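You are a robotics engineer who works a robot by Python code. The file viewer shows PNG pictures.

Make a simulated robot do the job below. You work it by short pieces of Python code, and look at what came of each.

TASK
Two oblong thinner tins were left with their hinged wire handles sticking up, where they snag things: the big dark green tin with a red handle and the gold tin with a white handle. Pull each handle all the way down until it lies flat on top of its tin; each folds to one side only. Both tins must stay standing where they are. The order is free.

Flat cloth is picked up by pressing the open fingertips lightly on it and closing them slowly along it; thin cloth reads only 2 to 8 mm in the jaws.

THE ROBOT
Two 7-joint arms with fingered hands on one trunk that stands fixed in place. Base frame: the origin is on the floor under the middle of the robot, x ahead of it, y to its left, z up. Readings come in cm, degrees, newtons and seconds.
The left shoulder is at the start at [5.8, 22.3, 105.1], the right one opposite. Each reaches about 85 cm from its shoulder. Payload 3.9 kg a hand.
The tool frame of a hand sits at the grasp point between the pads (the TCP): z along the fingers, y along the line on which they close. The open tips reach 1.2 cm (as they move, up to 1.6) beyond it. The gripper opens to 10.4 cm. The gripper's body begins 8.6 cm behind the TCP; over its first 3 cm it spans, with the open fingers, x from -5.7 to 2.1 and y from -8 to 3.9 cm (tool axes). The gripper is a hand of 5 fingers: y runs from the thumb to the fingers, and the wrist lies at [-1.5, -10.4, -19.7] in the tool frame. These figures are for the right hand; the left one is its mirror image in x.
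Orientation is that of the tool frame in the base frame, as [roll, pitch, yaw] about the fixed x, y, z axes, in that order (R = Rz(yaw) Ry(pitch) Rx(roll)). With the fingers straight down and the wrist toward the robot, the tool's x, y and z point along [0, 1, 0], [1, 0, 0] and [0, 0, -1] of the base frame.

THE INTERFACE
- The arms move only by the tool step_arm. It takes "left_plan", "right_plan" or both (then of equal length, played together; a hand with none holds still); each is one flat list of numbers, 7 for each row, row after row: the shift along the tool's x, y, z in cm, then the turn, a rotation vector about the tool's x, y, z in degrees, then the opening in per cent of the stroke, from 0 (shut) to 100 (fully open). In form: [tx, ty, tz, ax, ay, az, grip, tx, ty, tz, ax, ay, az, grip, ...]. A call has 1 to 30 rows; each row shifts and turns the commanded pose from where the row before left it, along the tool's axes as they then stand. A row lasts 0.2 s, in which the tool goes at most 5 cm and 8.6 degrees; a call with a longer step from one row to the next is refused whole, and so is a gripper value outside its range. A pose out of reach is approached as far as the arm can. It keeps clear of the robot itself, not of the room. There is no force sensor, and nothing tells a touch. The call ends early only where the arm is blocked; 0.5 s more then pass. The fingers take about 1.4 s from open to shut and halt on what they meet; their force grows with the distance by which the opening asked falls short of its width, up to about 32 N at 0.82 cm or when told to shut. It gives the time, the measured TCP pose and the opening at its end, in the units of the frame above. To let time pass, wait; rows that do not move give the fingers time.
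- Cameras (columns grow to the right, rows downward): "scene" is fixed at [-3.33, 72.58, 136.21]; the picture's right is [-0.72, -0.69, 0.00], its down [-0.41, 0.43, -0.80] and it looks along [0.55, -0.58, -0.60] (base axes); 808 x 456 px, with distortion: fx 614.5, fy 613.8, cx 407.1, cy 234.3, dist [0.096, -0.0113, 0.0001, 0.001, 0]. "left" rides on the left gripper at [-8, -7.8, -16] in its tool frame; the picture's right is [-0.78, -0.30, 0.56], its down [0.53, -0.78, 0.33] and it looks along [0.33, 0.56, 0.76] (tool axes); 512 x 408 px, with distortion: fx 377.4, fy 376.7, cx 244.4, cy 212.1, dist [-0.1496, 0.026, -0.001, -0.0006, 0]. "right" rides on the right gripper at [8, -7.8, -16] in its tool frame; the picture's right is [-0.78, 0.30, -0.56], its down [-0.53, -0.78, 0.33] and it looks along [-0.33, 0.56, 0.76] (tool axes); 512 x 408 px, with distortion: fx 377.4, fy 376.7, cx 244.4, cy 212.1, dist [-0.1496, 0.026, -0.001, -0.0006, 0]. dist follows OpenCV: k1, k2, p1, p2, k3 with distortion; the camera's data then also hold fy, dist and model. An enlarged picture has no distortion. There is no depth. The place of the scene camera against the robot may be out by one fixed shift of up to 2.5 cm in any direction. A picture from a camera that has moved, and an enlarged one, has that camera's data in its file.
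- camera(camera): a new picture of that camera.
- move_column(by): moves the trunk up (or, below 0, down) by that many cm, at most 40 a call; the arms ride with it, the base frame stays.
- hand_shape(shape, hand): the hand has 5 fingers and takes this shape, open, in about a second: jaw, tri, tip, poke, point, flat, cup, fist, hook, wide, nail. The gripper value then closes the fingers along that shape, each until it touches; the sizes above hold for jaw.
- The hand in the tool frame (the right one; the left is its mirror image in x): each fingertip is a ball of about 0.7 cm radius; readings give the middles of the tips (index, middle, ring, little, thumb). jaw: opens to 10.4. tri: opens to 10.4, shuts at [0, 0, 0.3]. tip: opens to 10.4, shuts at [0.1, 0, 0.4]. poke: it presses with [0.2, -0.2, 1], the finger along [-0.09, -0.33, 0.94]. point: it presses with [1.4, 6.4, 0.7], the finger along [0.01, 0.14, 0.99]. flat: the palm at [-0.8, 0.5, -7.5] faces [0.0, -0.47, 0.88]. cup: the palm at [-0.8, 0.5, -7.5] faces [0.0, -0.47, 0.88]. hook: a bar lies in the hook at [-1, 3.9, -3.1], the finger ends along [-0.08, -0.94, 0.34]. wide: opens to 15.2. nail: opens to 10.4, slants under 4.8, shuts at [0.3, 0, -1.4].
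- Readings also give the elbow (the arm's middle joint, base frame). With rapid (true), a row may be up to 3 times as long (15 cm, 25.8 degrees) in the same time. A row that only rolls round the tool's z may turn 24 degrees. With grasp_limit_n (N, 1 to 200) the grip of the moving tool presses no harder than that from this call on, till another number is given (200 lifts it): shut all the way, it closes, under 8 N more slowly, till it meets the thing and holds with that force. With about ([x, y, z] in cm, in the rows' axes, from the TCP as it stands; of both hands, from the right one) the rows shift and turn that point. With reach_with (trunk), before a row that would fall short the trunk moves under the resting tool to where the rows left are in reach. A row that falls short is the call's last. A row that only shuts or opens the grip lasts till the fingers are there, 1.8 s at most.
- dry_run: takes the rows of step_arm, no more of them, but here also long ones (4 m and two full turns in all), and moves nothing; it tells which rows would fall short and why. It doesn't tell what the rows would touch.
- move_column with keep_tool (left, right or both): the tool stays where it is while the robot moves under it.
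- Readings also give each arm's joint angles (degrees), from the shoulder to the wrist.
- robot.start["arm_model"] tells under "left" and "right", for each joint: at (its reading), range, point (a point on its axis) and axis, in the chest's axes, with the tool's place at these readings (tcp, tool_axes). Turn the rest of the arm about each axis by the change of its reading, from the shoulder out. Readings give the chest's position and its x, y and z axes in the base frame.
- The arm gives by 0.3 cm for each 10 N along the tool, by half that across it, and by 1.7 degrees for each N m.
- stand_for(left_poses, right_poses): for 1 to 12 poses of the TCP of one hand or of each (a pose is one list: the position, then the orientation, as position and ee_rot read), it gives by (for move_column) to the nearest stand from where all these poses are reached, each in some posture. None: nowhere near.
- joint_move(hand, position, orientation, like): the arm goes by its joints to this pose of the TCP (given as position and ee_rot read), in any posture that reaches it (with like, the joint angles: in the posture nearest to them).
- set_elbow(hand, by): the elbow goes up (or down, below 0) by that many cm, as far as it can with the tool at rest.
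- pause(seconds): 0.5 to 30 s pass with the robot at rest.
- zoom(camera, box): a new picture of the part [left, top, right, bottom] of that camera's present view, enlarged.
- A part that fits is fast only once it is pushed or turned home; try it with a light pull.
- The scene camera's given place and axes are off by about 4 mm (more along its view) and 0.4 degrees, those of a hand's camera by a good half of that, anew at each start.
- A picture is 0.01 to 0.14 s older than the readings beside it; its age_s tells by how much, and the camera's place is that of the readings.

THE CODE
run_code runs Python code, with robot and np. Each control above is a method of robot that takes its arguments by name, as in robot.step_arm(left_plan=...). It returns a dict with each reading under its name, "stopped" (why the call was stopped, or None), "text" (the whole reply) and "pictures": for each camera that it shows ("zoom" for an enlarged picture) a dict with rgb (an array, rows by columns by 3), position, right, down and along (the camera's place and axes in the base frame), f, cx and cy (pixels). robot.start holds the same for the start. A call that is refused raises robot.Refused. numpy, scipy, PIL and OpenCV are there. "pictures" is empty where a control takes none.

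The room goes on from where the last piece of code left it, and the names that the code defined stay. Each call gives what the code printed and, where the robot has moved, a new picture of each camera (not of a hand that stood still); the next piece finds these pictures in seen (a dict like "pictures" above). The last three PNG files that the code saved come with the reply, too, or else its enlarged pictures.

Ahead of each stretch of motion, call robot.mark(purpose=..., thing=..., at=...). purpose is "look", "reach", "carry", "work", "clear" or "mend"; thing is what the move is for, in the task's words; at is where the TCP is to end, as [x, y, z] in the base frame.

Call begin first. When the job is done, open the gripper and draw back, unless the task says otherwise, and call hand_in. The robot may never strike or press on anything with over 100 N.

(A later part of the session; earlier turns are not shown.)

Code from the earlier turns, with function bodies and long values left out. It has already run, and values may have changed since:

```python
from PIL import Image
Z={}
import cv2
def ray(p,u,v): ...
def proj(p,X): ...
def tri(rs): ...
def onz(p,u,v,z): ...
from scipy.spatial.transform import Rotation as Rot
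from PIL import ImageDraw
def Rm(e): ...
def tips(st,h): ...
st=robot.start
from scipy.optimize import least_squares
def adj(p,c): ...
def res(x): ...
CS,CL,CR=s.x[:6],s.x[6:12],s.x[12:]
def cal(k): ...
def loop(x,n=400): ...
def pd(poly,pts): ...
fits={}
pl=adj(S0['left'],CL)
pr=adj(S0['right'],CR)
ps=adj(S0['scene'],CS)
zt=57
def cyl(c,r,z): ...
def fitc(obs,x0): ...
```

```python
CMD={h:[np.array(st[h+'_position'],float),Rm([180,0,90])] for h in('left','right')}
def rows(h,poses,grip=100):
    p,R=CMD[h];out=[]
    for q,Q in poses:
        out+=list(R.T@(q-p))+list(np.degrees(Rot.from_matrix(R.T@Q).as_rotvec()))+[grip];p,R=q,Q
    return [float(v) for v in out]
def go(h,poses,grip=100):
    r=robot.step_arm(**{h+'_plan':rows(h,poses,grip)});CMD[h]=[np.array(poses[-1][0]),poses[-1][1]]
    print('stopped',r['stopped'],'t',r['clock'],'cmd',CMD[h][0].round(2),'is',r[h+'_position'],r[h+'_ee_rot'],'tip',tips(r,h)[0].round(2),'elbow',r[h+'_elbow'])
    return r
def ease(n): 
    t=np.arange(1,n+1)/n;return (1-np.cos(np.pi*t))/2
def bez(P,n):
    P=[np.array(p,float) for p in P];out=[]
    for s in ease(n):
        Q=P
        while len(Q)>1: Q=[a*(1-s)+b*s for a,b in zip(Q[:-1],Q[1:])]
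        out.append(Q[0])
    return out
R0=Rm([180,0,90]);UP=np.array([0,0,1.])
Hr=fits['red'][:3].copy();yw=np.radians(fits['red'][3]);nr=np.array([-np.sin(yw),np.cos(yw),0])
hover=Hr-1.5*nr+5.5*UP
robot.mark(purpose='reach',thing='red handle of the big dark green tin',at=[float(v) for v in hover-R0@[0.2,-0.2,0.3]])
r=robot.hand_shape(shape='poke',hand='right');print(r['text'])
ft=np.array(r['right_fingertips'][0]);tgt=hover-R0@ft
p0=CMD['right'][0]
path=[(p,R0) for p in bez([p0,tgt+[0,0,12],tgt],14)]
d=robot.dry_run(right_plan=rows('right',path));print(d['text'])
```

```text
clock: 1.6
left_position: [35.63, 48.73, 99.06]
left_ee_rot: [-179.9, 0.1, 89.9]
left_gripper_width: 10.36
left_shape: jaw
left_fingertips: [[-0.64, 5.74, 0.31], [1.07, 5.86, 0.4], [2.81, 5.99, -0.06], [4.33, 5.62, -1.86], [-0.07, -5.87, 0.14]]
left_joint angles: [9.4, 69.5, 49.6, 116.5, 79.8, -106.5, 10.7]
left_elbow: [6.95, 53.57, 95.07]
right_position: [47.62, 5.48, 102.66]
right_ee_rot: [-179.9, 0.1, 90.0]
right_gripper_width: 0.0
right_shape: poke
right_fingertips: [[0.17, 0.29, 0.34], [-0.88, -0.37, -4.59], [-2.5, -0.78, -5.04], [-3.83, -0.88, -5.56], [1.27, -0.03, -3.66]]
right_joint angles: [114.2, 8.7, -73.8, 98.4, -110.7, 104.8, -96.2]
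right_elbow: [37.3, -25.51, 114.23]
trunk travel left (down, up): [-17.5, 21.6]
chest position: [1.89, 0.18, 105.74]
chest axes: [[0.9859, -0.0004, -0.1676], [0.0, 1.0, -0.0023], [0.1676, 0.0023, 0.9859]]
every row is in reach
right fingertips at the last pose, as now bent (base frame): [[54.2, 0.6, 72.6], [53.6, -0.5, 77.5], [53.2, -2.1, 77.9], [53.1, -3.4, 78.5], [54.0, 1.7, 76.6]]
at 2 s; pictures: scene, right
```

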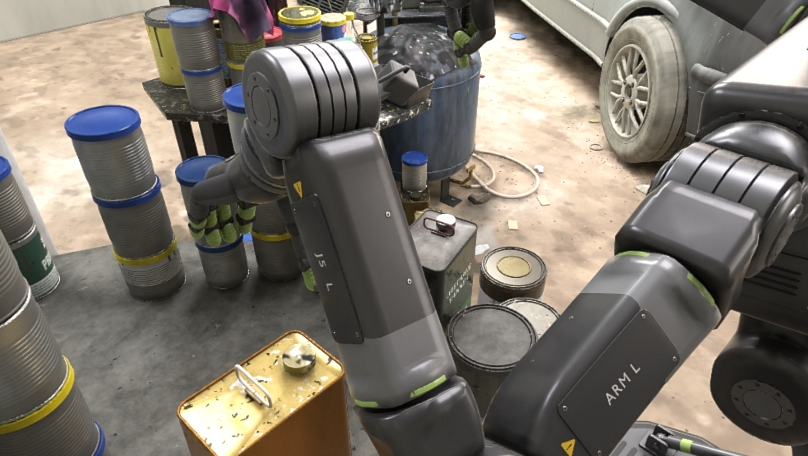

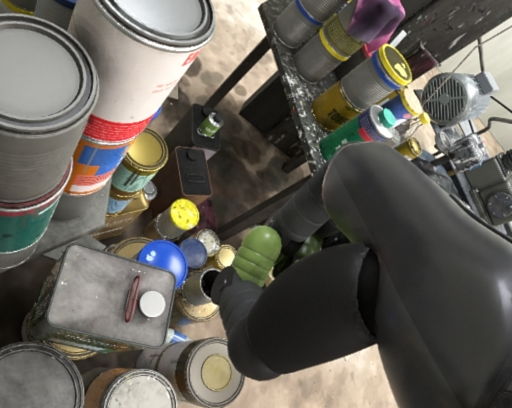

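```python
robot.mark(purpose='reach',thing='red handle of the big dark green tin',at=[float(v) for v in tgt])
r=go('right',path)
print(r['right_fingertips'],r['left_position'],r['chest position'])
Z['rh']=robot.zoom(camera='right',box=[110,200,290,345])['pictures']['zoom']
Z['sr3']=robot.zoom(camera='scene',box=[385,170,505,255])['pictures']['zoom']
for k in ['rh','sr3']:
    p=cal(k);im=Image.fromarray(p['rgb']);d=ImageDraw.Draw(im)
    d.line([tuple(x) for x in proj(p,loop(fits['red']))],fill='cyan')
    T=tips(r,'right')[0];u,v=proj(p,T)[0];rr=0.7*p['f']/((T-p['position'])@p['along']);d.ellipse([u-rr,v-rr,u+rr,v+rr],outline='red')
    im.save(f'o_{k}.png')
```

```text
stopped None t 5.5 cmd [54.16  0.53 72.86] is [53.96, 0.41, 72.94] [-179.9, 0.1, 90.0] tip [54.    0.69 72.59] elbow [37.47, -30.03, 100.33]
[[0.28, 0.04, 0.35], [-0.94, -0.41, -4.64], [-2.51, -0.8, -5.48], [-3.8, -0.79, -6.2], [0.68, -0.33, -4.11]] [35.63, 48.73, 99.06] [2.05, 0.2, 105.46]
at 5 s; pictures: scene, right, o_rh.png, o_sr3.png
```

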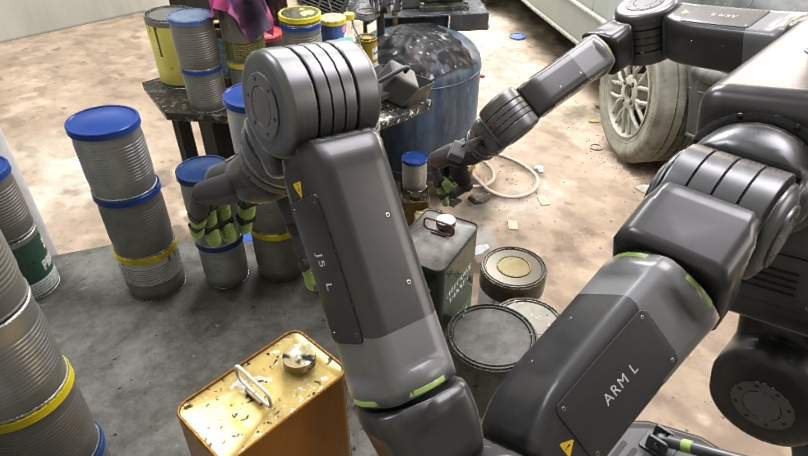

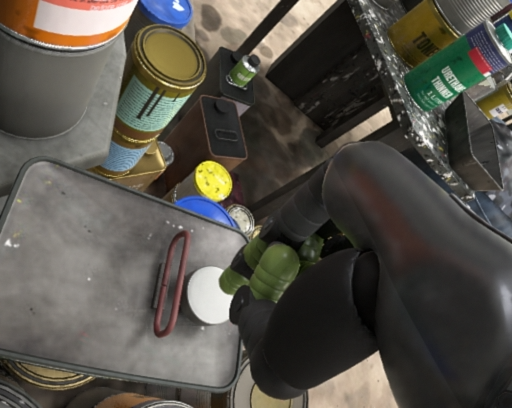

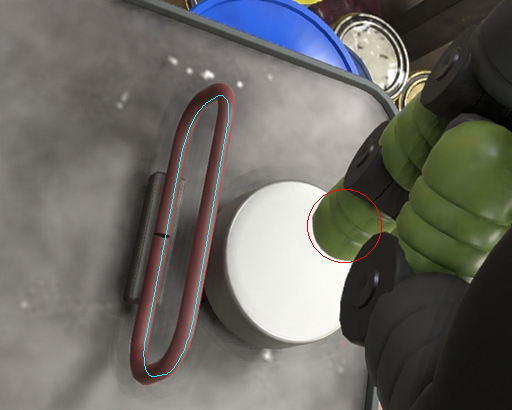

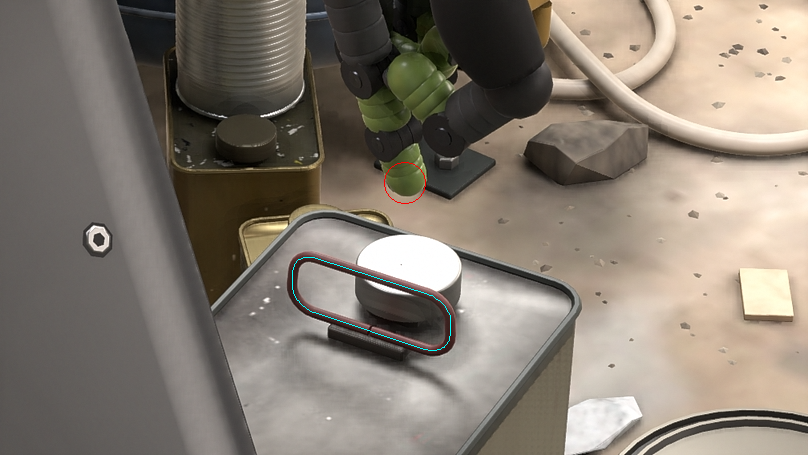

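```python
Z['rh2']=robot.zoom(camera='right',box=[110,220,260,345])['pictures']['zoom']
from scipy import ndimage as ndi
def ridge(mask,minr=2):
    dt=ndi.distance_transform_edt(mask);g=ndi.gaussian_filter(dt,1.0)
    med=np.percentile(g[mask],90)
    mx=np.zeros_like(mask)
    for ax in(0,1):
        mx|=(g>=np.roll(g,1,ax)+0.03)&(g>=np.roll(g,-1,ax)+0.03)
    ys,xs=np.nonzero(mx&(g>0.85*med)&(g<1.45*med));return np.stack([xs,ys],1).astype(float),med
def redmask(im):
    f=cv2.GaussianBlur(im.astype(np.float32),(0,0),1);m=(f[...,0]>1.28*f[...,1])&(f[...,0]>1.2*f[...,2])&(f[...,2]>0.8*f[...,1])
    l,n=ndi.label(ndi.binary_closing(m,iterations=2));sz=ndi.sum(m,l,range(1,n+1));return l==(np.argmax(sz)+1)
RP={};tiles=[]
for k in ['rr2','sr2','rh2']:
    pts,med=ridge(redmask(Z[k]['rgb']));RP[k]=pts[::max(1,len(pts)//60)];print(k,len(pts),med)
    im=Z[k]['rgb'].copy();im[pts[:,1].astype(int),pts[:,0].astype(int)]=(0,255,255);Image.fromarray(im).save(f'o_{k}.png')
Tr=tips(r,'right')[0]
def res2(x):
    cs,cl,cr,h=x[:6],x[6:12],x[12:18],x[18:26]
    out=list(res(x[:18]))
    for k,v in RP.items():
        p=adj(Z[k],cs if k[0]=='s' else cr);sc=p['f']/((h[:3]-p['position'])@p['along'])
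        out+=list(pd(proj(p,loop(h)),v)/sc/0.08)
    out+=list((proj(adj(Z['sr3'],cs),Tr)[0]-[406,177])/3)
    return np.array(out)
s=least_squares(res2,np.r_[CS,CL,CR,fits['red']],loss='soft_l1');print(s.x.round(2))
```

```text
rr2 565 8.780232698390542
sr2 822 11.878696292568906
rh2 605 9.212090795790703
[-1.880e+00  7.300e-01 -2.800e-01  1.600e-01  3.200e-01 -2.000e-02
 -6.000e-02 -9.000e-02  3.000e-02 -2.000e-02  4.000e-02 -6.000e-02
  6.000e-02  1.000e-01 -5.000e-02  2.900e-01 -1.100e-01  1.300e-01
  5.398e+01  2.370e+00  6.709e+01  1.400e+01 -1.120e+00  6.150e+00
  2.320e+00  9.000e-01]
at 5 s; pictures: o_rr2.png, o_sr2.png, o_rh2.png
```

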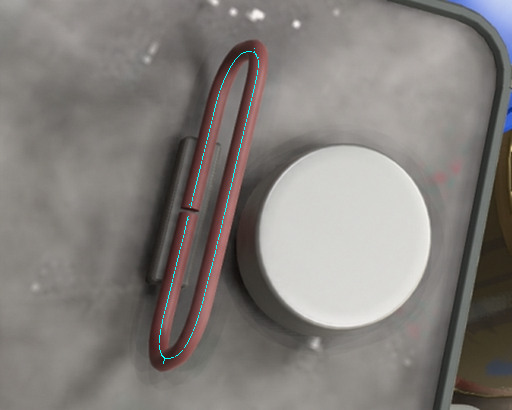

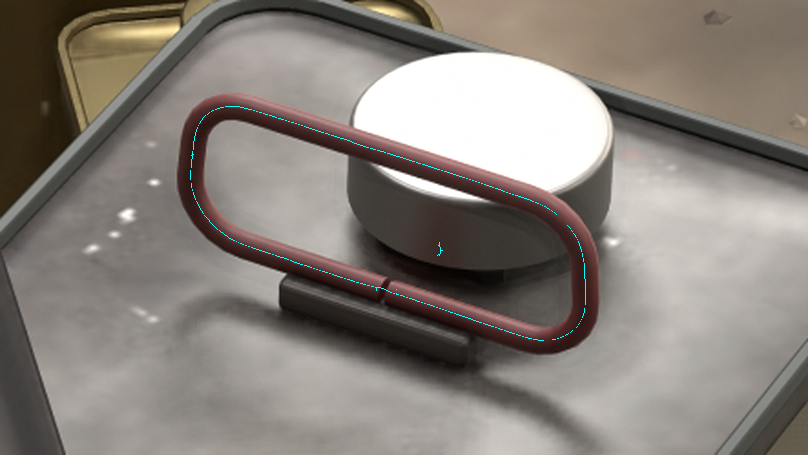

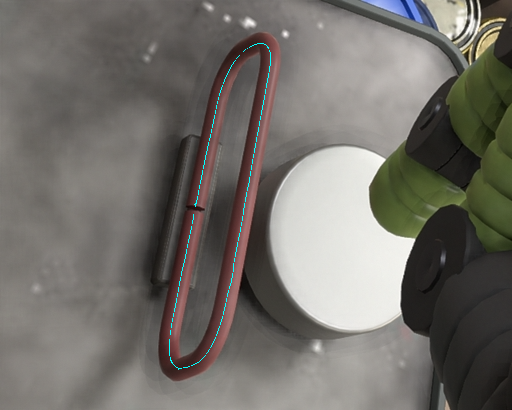

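```python
CS,CL,CR=s.x[:6],s.x[6:12],s.x[12:18];fits['red']=s.x[18:26]
Hr=fits['red'][:3].copy();yw=np.radians(fits['red'][3]);nr=np.array([-np.sin(yw),np.cos(yw),0])
def arc(H,n,th,d=0.88,L=2.32):
    psi=np.radians(10+th*76/90);t=np.radians(th)
    return H+n*(L*np.sin(t)-d*np.cos(psi))+UP*(L*np.cos(t)+d*np.sin(psi))
off=CMD['right'][0]-tips(r,'right')[0]
T0=tips(r,'right')[0]
pre=Hr-1.35*nr+2.47*UP
pts=bez([T0,pre+[0,0,1.0],pre],5)+[Hr-1.1*nr+2.47*UP]+[arc(Hr,nr,t) for t in [0,6,13,21,29,35]]
robot.mark(purpose='work',thing='red handle of the big dark green tin',at=[float(v) for v in arc(Hr,nr,90)+off])
r=go('right',[(p+off,R0) for p in pts]);print('want',pts[-1].round(2),r['right_fingertips'][0])
def show(h,fit,th,boxes,r):
    for k,cam,box in boxes:
        Z[k]=robot.zoom(camera=cam,box=box)['pictures']['zoom']
        p=cal(k);im=Image.fromarray(p['rgb']);d=ImageDraw.Draw(im);x=fit.copy();x[4]=th
        d.line([tuple(x) for x in proj(p,loop(x))],fill='cyan')
        T=tips(r,h)[0];u,v=proj(p,T)[0];rr=0.68*p['f']/((T-p['position'])@p['along']);d.ellipse([u-rr,v-rr,u+rr,v+rr],outline='red')
        im.save(f'o_{k}.png')
show('right',fits['red'],35,[('r1','right',[140,200,320,345]),('s1','scene',[400,195,490,265])],r)
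```

```text
stopped None t 8.2 cmd [53.98  2.84 69.82] is [53.9, 2.59, 69.95] [-179.8, 0.1, 89.9] tip [53.99  2.94 69.63] elbow [37.76, -27.14, 98.33]
want [53.82  3.   69.55] [0.35, 0.09, 0.32]
at 8 s; pictures: scene, right, o_r1.png, o_s1.png
```

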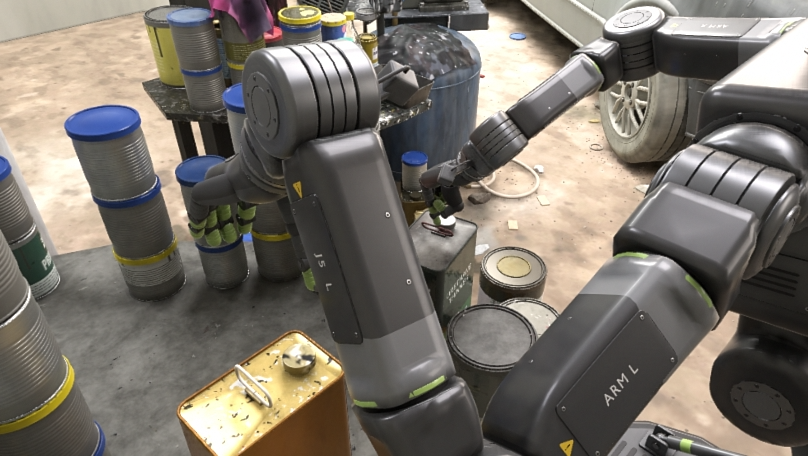

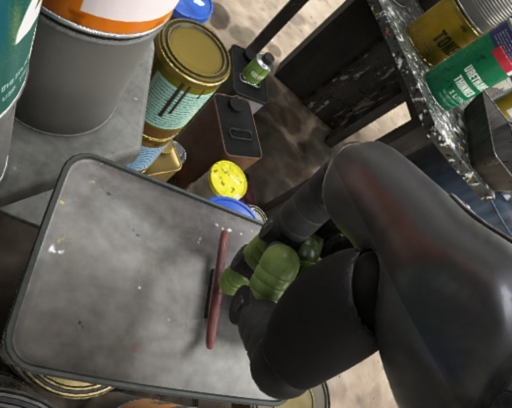

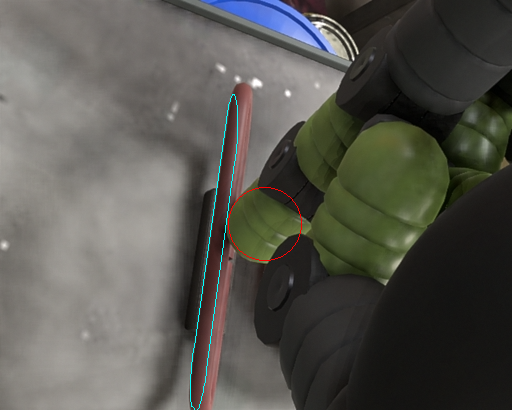

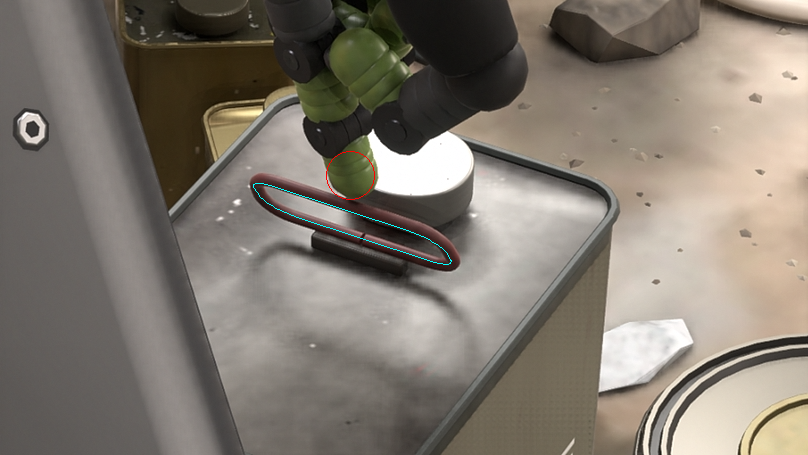

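```python
off=CMD['right'][0]-tips(r,'right')[0]
pts=[arc(Hr,nr,t,d=0.78) for t in [40,48,57,66,75,83,88,91]]
r=go('right',[(p+off,R0) for p in pts]);print('want',pts[-1].round(2),r['right_fingertips'][0])
show('right',fits['red'],90,[('r1','right',[140,200,330,360]),('s1','scene',[400,195,490,265])],r)
```

```text
stopped None t 10.1 cmd [53.42  4.48 68.01] is [53.25, 4.26, 68.12] [-179.8, 0.1, 90.0] tip [53.34  4.61 67.8 ] elbow [37.75, -25.85, 97.22]
want [53.43  4.58 67.83] [0.35, 0.09, 0.32]
at 10 s; pictures: scene, right, o_r1.png, o_s1.png
```

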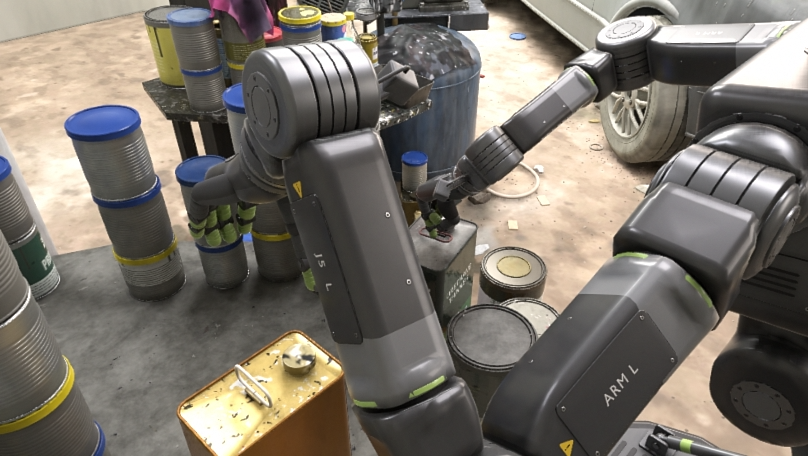

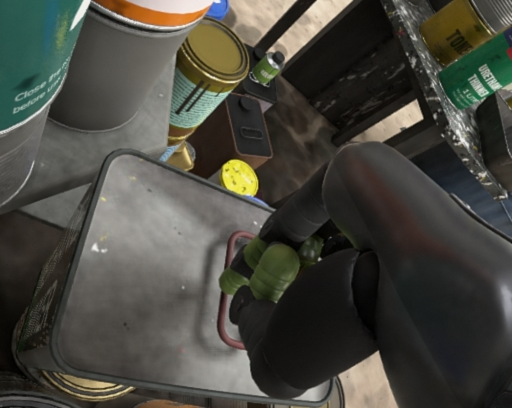

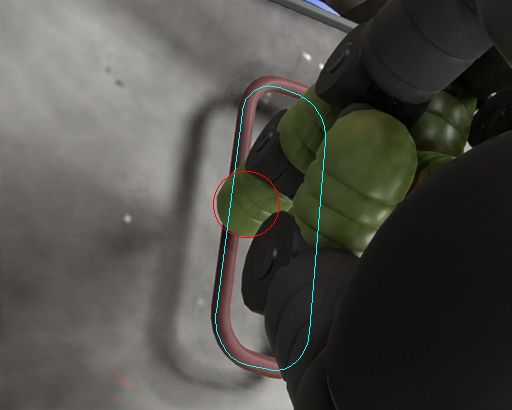

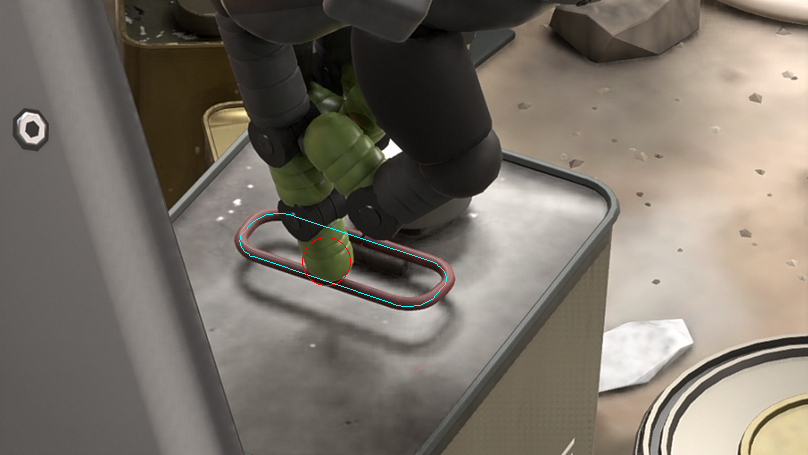

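```python
def angle(k,fit,maskf):
    pts,med=ridge(maskf(Z[k]['rgb']));p=cal(k);best=[]
    for th in np.arange(-110,110,0.5):
        x=fit.copy();x[4]=th;best.append((np.minimum(pd(proj(p,loop(x)),pts[::max(1,len(pts)//60)]),8).mean(),th))
    return min(best)
print('before',angle('s1',fits['red'],redmask))
p=CMD['right'][0].copy()
r=go('right',[(p-UP*z,R0) for z in [0.12,0.24,0.33]]);print(r['right_fingertips'][0])
show('right',fits['red'],90,[('r1','right',[140,200,330,360]),('s1','scene',[400,195,490,265])],r)
print('after',angle('s1',fits['red'],redmask))
```

```text
before (np.float64(0.621301576361784), np.float64(87.5))
stopped None t 11.1 cmd [53.42  4.48 67.68] is [53.48, 4.34, 67.78] [-180.0, 0.1, 90.0] tip [53.37  4.58 67.47] elbow [37.65, -25.81, 97.15]
[0.24, -0.11, 0.31]
after (np.float64(0.6954547282750851), np.float64(91.5))
at 11 s; pictures: scene, o_r1.png, o_s1.png
```

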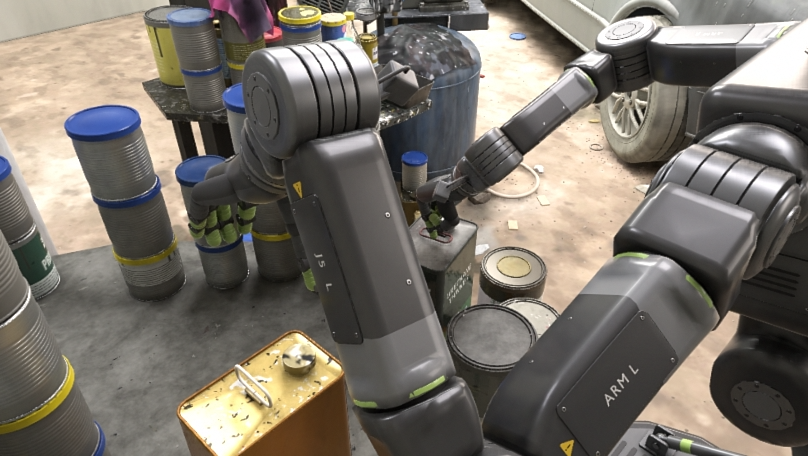

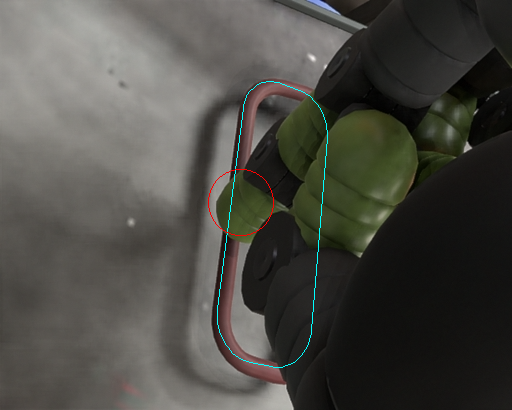

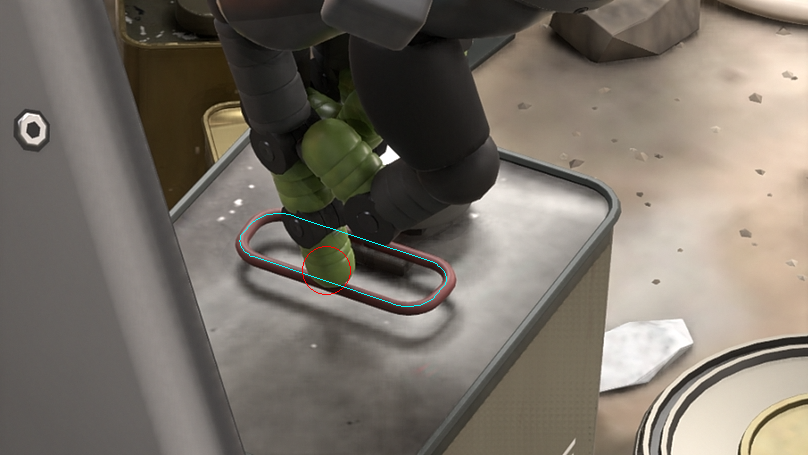

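```python
p=CMD['right'][0].copy();end=np.array([44,0,88.])
path=[(q,R0) for q in bez([p,p+UP*11,end],11)]
robot.mark(purpose='clear',thing='red handle of the big dark green tin',at=[float(v) for v in end])
r=go('right',path)
show('right',fits['red'],90,[('r1','right',[130,230,290,370]),('s1','scene',[400,195,490,265])],r)
print('red angle',angle('s1',fits['red'],redmask))
Z['sg4']=robot.zoom(camera='scene',box=[222,358,288,412])['pictures']['zoom']
pg=cal('sg4');im=Image.fromarray(pg['rgb']);ImageDraw.Draw(im).line([tuple(x) for x in proj(pg,loop(fits['gold']))],fill='red');im.save('o_sg4.png')
```

```text
stopped None t 13.8 cmd [44.  0. 88.] is [43.9, -0.22, 88.15] [-179.9, 0.1, 90.0] tip [4.386e+01 2.000e-02 8.784e+01] elbow [36.74, -31.96, 108.1]
red angle (np.float64(0.775016716850403), np.float64(92.0))
at 14 s; pictures: scene, right, o_r1.png, o_s1.png, o_sg4.png
```

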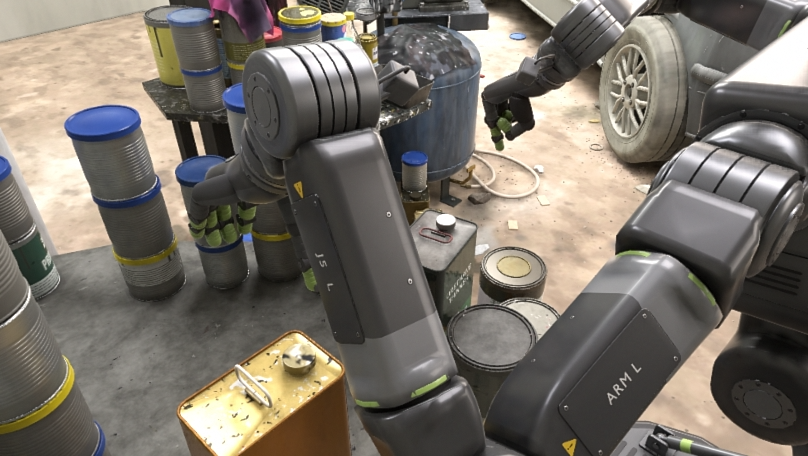

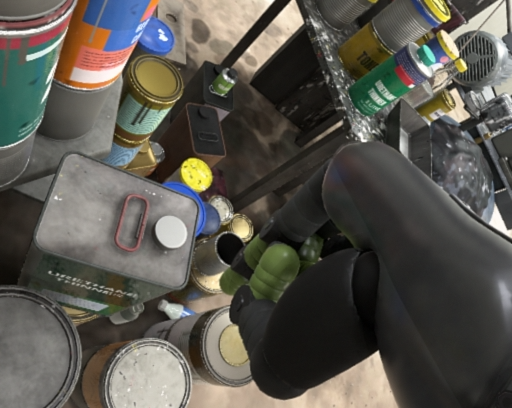

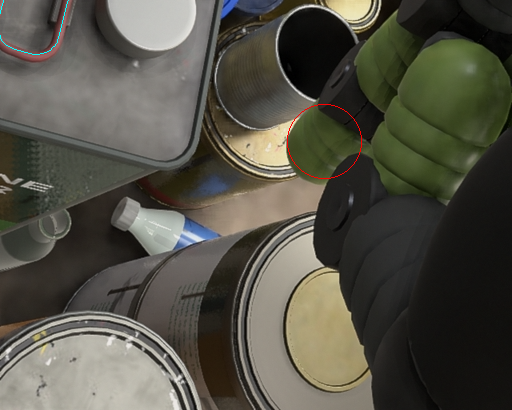

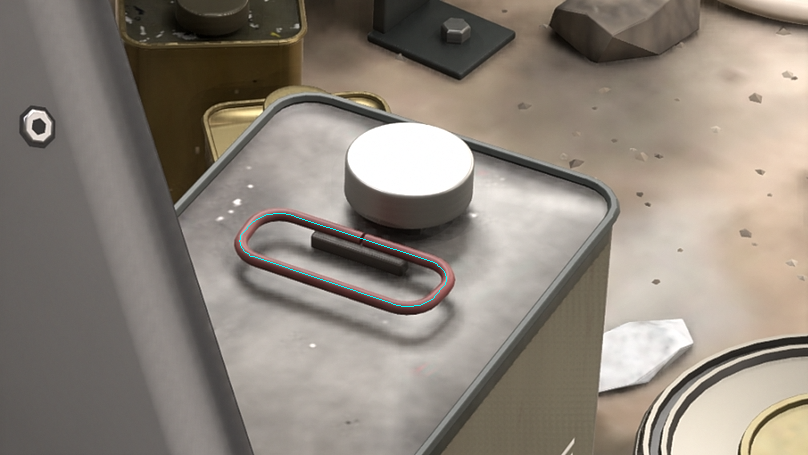

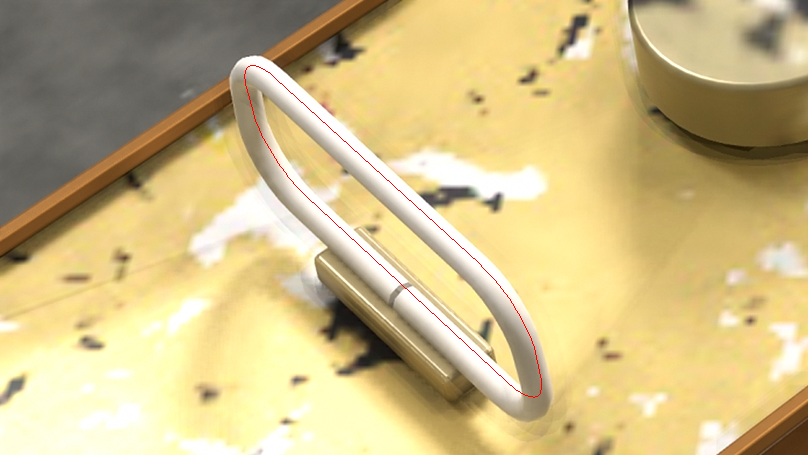

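```python
def whitemask(im):
    f=cv2.GaussianBlur(im.astype(np.float32),(0,0),1);m=((f[...,0]-f[...,2])<0.2*f[...,0])&(f[...,0]>110)&(f[...,0]>f[...,2]+2)
    m=ndi.binary_opening(m,iterations=2)
    l,n=ndi.label(ndi.binary_closing(m,iterations=3));sz=ndi.sum(m,l,range(1,n+1));return l==(np.argmax(sz)+1)
GP={}
for k in ['sg2','lg2']:
    m=whitemask(Z[k]['rgb']);pts,med=ridge(m);GP[k]=pts[::max(1,len(pts)//80)];print(k,len(pts),med)
    im=Z[k]['rgb'].copy();im[m^ndi.binary_erosion(m)]=(0,0,255);im[pts[:,1].astype(int),pts[:,0].astype(int)]=(255,0,0);Image.fromarray(im).save(f'o_{k}.png')
def fitloop(D,x0):
    def f(h):
        out=[]
        for k,v in D.items():
            p=cal(k);sc=p['f']/((h[:3]-p['position'])@p['along']);hh=h[:8].copy()
            if k[0]=='s': hh[:3]+=h[8:11]
            out+=list(pd(proj(p,loop(hh)),v)/sc/0.01)
        return np.r_[out,h[8:11]/0.02]
    return least_squares(f,np.r_[x0,0,0,0],loss='cauchy').x
print('gold',fitloop(GP,fits['gold']).round(2))
print('red up',fitloop(RP,fits['red']).round(2))
Z['r5']=robot.zoom(camera='right',box=[95,185,175,260])['pictures']['zoom']
Z['s5']=robot.zoom(camera='scene',box=[412,218,462,250])['pictures']['zoom']
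D={}
for k in ['r5','s5']:
    pts,med=ridge(redmask(Z[k]['rgb']));D[k]=pts[::max(1,len(pts)//80)]
x=fits['red'].copy();x[4]=91
print('red flat',fitloop(D,x).round(2))
```

```text
sg2 125 13.694077805222811
lg2 618 9.625701006556849
gold [35.5  51.59 85.79 -0.1  -2.31  5.23  2.29  0.8  -0.    4.28 -0.  ]
red up [53.98  2.36 67.07 13.99 -0.98  6.15  2.34  0.91  0.    0.   -0.  ]
red flat [5.389e+01 2.380e+00 6.711e+01 1.411e+01 9.014e+01 6.170e+00 2.390e+00
 9.400e-01 4.000e-02 1.000e-02 0.000e+00]
at 14 s; pictures: o_sg2.png, o_lg2.png
```

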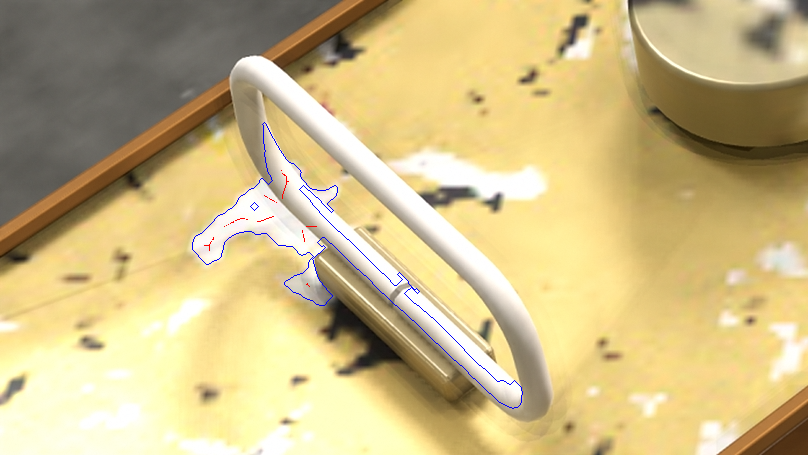

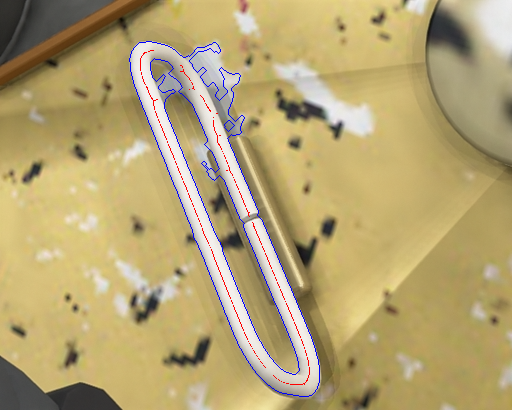

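```python
def centre_pts(k,h,rw=0.21):
    p=cal(k);f=p['rgb'].astype(np.float32);q=f[...,2]/(f[...,0]+1)
    L=loop(h);s_=np.r_[0,np.cumsum(np.linalg.norm(np.diff(L,axis=0),axis=1))];t=np.linspace(0,s_[-1],160)
    L=np.stack([np.interp(t,s_,L[:,i]) for i in range(3)],1);uv=proj(p,L);out=[];ws=[]
    for i in range(1,len(uv)-1):
        tg=uv[i+1]-uv[i-1];tg/=np.linalg.norm(tg);n=np.array([-tg[1],tg[0]])
        R=rw*p['f']/((L[i]-p['position'])@p['along']);o=np.arange(-1.8*R,1.8*R,0.25)
        pr=ndi.map_coordinates(q,[uv[i,1]+o*n[1],uv[i,0]+o*n[0]],order=1);g=ndi.gaussian_filter1d(pr,3,order=1)
        a=np.argmax(np.where(o<-0.3*R,g,-9));b=np.argmin(np.where(o>0.3*R,g,9))
        w=(o[b]-o[a])/2/R
        if g[a]>0.006 and g[b]<-0.006 and 0.8<w<1.15: out.append(uv[i]+n*(o[a]+o[b])/2);ws.append(w*rw)
    print(k,len(out),np.median(ws).round(3));return np.array(out)
h=fits['gold'].copy()
for it in range(2):
    GP={k:centre_pts(k,h) for k in ['sg2','lg2']}
    x=fitloop(GP,h);h=x[:8];print(x.round(2))
for k in GP:
    im=Image.fromarray(Z[k]['rgb']);d=ImageDraw.Draw(im)
    for u,v in GP[k]: d.ellipse([u-1,v-1,u+1,v+1],fill='red')
    im.save(f'o_{k}.png')
fits['gold']=h
```

```text
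sg2 124 0.19
lg2 119 0.188
[ 3.664e+01  5.315e+01  8.160e+01  8.000e-02 -1.000e-01  6.120e+00
  2.360e+00  9.200e-01 -0.000e+00 -1.000e-02  0.000e+00]
sg2 99 0.189
lg2 129 0.189
[ 3.663e+01  5.315e+01  8.160e+01  8.000e-02 -9.000e-02  6.140e+00
  2.360e+00  9.400e-01  0.000e+00 -0.000e+00  0.000e+00]
at 14 s; pictures: o_sg2.png, o_lg2.png
```

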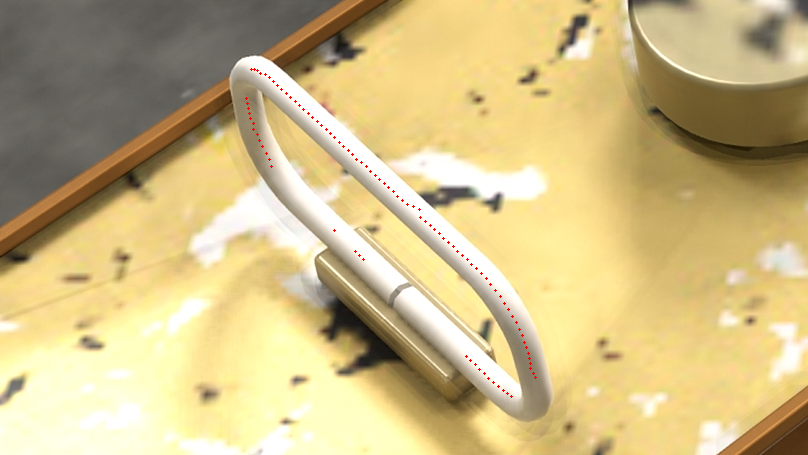

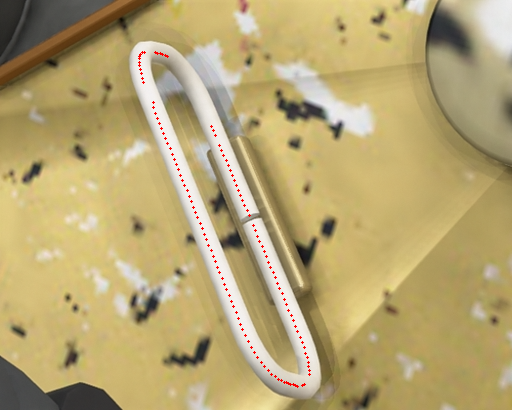

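```python
np.set_printoptions(suppress=True)
Hg=fits['gold'][:3].copy();ng=np.array([0,1.,0])
hover=Hg-1.5*ng+4.5*UP
tgt=hover-R0@np.array([-0.3,0.05,0.33])
path=[(p,R0) for p in bez([CMD['left'][0],tgt+[0,0,5],tgt],8)]
d=robot.dry_run(left_plan=rows('left',path));print(d['text'])
assert 'every row is in reach' in d['text']
robot.mark(purpose='reach',thing='white handle of the gold tin',at=[float(v) for v in tgt])
r=robot.hand_shape(shape='poke',hand='left')
r=go('left',path);print(r['left_fingertips'])
show('left',fits['gold'],0,[('l1','left',[200,200,390,360]),('s1','scene',[190,310,350,430])],r)
```

```text
every row is in reach
left fingertips at the last pose, as now bent (base frame): [[42.4, 51.3, 86.3], [42.5, 53.0, 86.2], [42.6, 54.7, 86.6], [42.3, 56.2, 88.5], [30.7, 51.9, 86.4]]
stopped None t 18.1 cmd [36.58 51.95 86.43] is [36.57, 51.97, 86.52] [-179.9, 0.1, 90.0] tip [36.39 51.76 86.19] elbow [2.96, 49.49, 87.19]
[[-0.21, -0.18, 0.33], [1.02, -0.25, -4.73], [2.57, -0.71, -5.46], [3.73, -0.91, -6.07], [-0.63, -0.29, -4.08]]
at 18 s; pictures: scene, left, o_l1.png, o_s1.png
```

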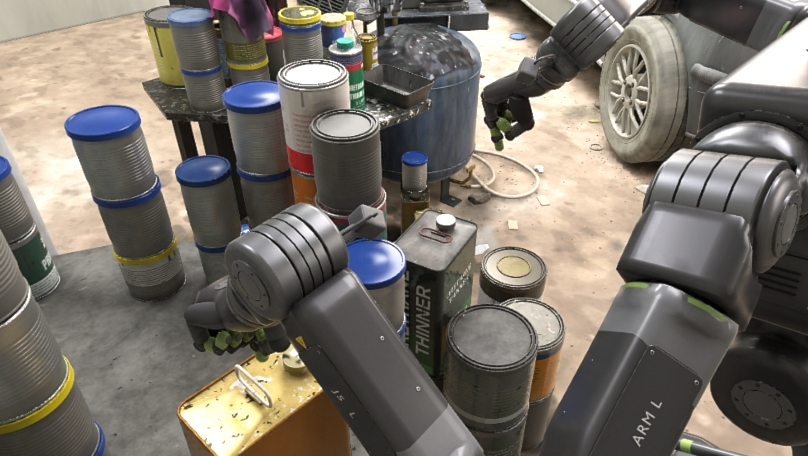

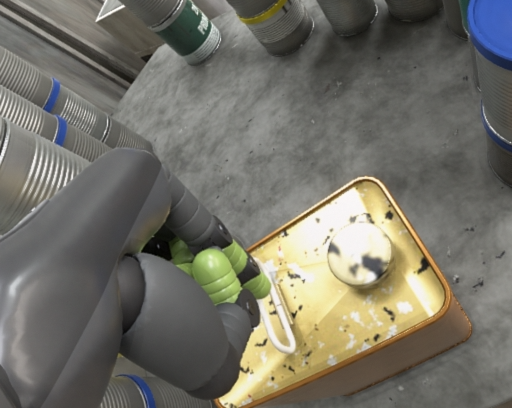

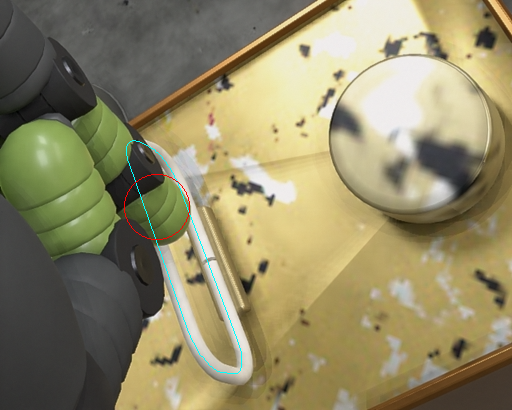

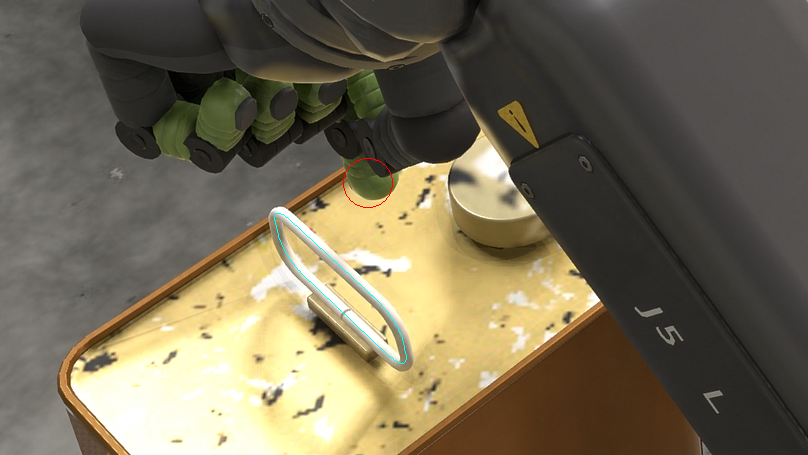

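```python
T0=tips(r,'left')[0];off=CMD['left'][0]-T0
pre=Hg-1.3*ng+2.47*UP
pts=bez([T0,pre+[0,0,0.7],pre],4)+[Hg-1.02*ng+2.47*UP]+[arc(Hg,ng,t,d=0.8,L=2.35) for t in [0,5,9,11]]
robot.mark(purpose='work',thing='white handle of the gold tin',at=[float(v) for v in arc(Hg,ng,90)+off])
r=go('left',[(p+off,R0) for p in pts]);print('want',pts[-1].round(2),r['left_fingertips'][0])
show('left',fits['gold'],0,[('l1','left',[200,200,390,360]),('s1','scene',[222,358,288,412])],r)
```

```text
stopped None t 20.3 cmd [36.83 53.04 84.41] is [36.95, 53.0, 84.69] [-179.9, 0.1, 89.9] tip [36.77 52.79 84.36] elbow [2.52, 49.51, 86.58]
want [36.63 52.85 84.17] [-0.21, -0.18, 0.33]
at 20 s; pictures: scene, left, o_l1.png, o_s1.png
```

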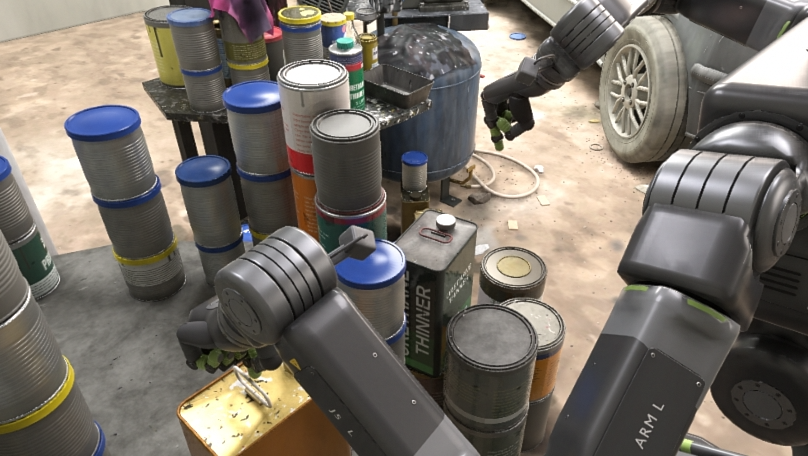

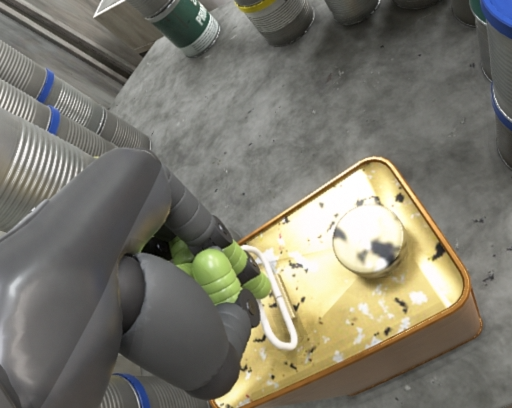

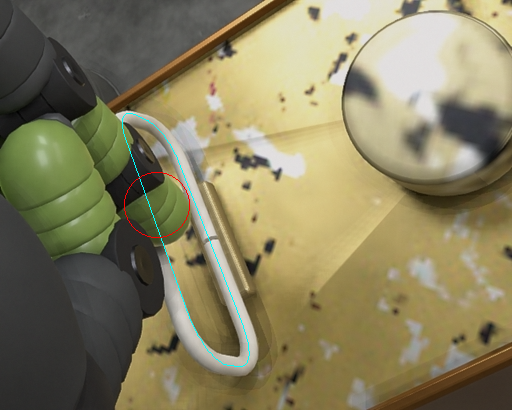

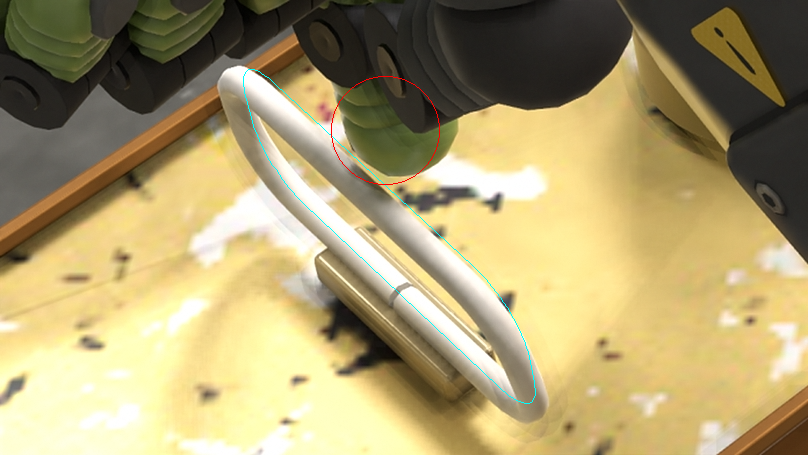

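```python
off=CMD['left'][0]-tips(r,'left')[0];off[0]=CMD['left'][0][0]-Hg[0]
pts=[arc(Hg,ng,t,d=0.76,L=2.35) for t in [15,21,27]]
r=go('left',[(p+off,R0) for p in pts]);print('want',pts[-1].round(2),r['left_fingertips'][0])
show('left',fits['gold'],25,[('l1','left',[200,200,390,360]),('s1','scene',[222,358,288,412])],r)
```

```text
stopped None t 21.3 cmd [36.83 53.83 84.16] is [36.77, 53.84, 84.29] [-179.9, 0.1, 89.9] tip [36.59 53.63 83.96] elbow [2.57, 49.01, 86.37]
want [36.63 53.58 84.11] [-0.21, -0.18, 0.33]
at 21 s; pictures: scene, left, o_l1.png, o_s1.png
```

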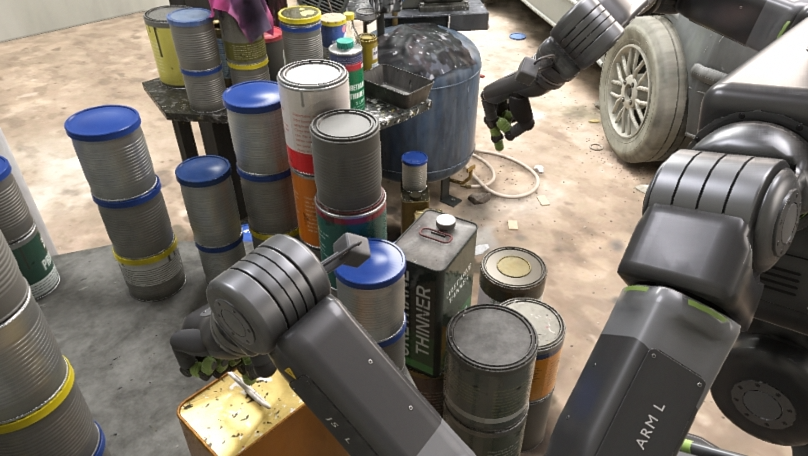

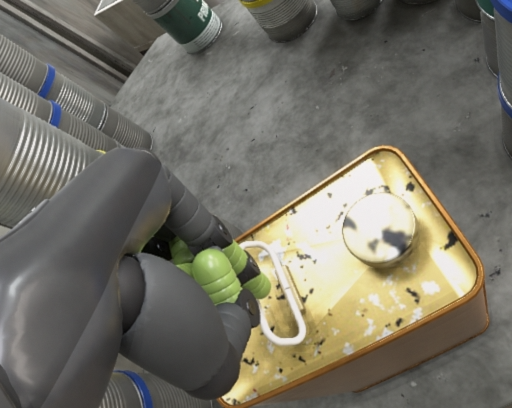

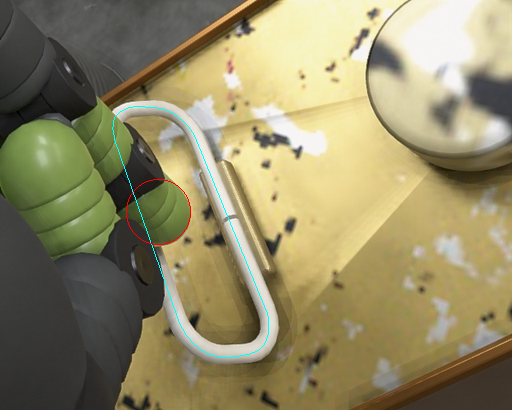

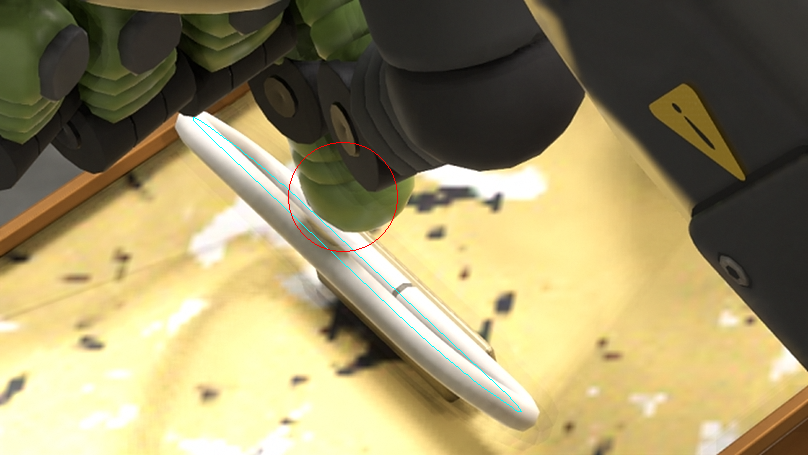

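```python
off=(off+CMD['left'][0]-tips(r,'left')[0])/2;off[0]=CMD['left'][0][0]-Hg[0]
pts=[arc(Hg,ng,t,d=0.76,L=2.35) for t in [32,40,49,58,67,76,84,90]]
pts+=[pts[-1]-UP*z for z in [0.15,0.27,0.33]]
r=go('left',[(p+off,R0) for p in pts]);print('want',pts[-1].round(2),r['left_fingertips'][0])
show('left',fits['gold'],90,[('l1','left',[200,180,390,340]),('s1','scene',[205,358,285,425])],r)
```

```text
stopped None t 23.9 cmd [36.83 55.67 82.15] is [36.92, 55.53, 82.47] [180.0, 0.0, 89.9] tip [36.85 55.24 82.13] elbow [2.41, 48.75, 85.95]
want [36.63 55.45 82.03] [-0.29, -0.07, 0.34]
at 24 s; pictures: scene, left, o_l1.png, o_s1.png
```

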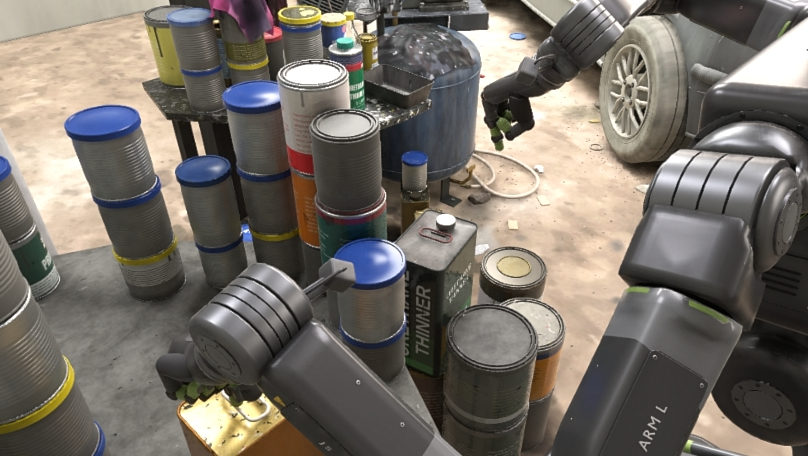

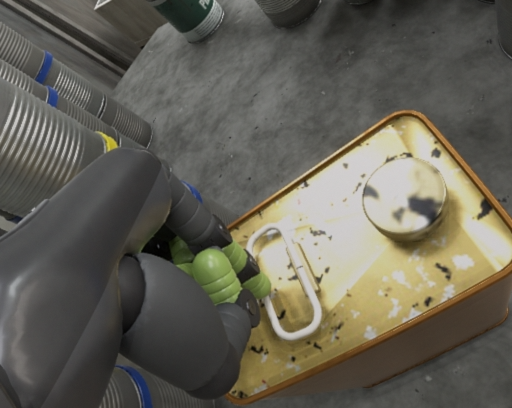

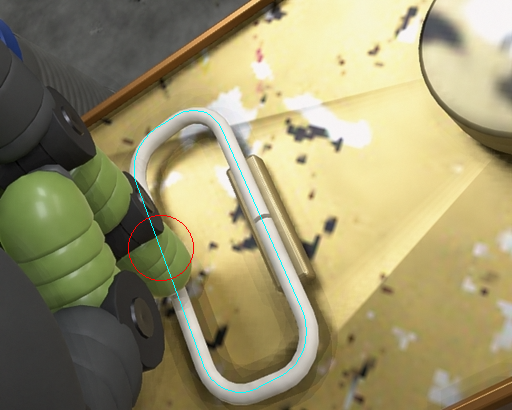

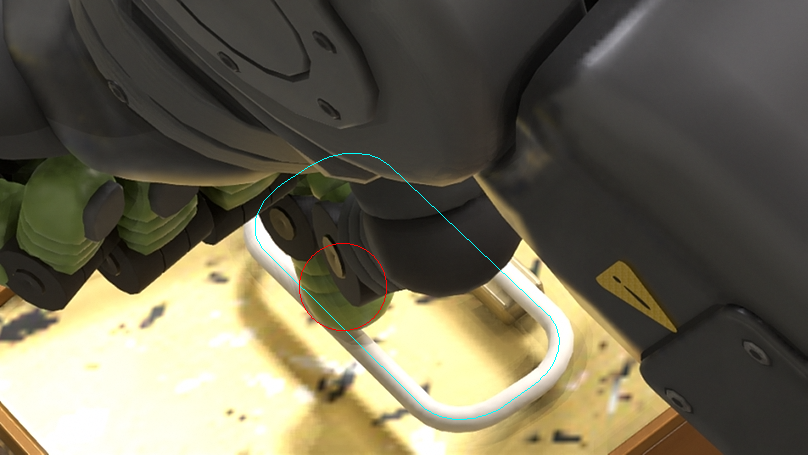

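```python
p=CMD['left'][0].copy();end=np.array([35.5,50,98.])
path=[(q,R0) for q in bez([p,p+UP*9,end],9)]
robot.mark(purpose='clear',thing='white handle of the gold tin',at=[float(v) for v in end])
r=go('left',path)
Z['l6']=robot.zoom(camera='left',box=[245,270,365,375])['pictures']['zoom']
Z['s6']=robot.zoom(camera='scene',box=[205,358,285,425])['pictures']['zoom']
h=fits['gold'].copy();h[4]=90
GP={k:centre_pts(k,h,0.2) for k in ['s6','l6']}
print('white',fitloop(GP,h).round(2))
Z['s7']=robot.zoom(camera='scene',box=[400,195,490,265])['pictures']['zoom']
print('red',angle('s7',fits['red'],redmask))
for k in ['l6','s6','s7']: Image.fromarray(Z[k]['rgb']).save(f'f_{k}.png')
```

```text
stopped None t 25.9 cmd [35.5 50.  98. ] is [35.7, 50.03, 98.24] [-179.9, 0.0, 90.0] tip [35.86 49.72 97.89] elbow [6.34, 53.42, 94.76]
s6 134 0.188
l6 133 0.189
white [36.6  53.14 81.58  0.11 89.38  6.11  2.37  0.91  0.02  0.    0.02]
red (np.float64(0.7692706248576844), np.float64(92.0))
at 26 s; pictures: scene, left, f_l6.png, f_s6.png, f_s7.png
```

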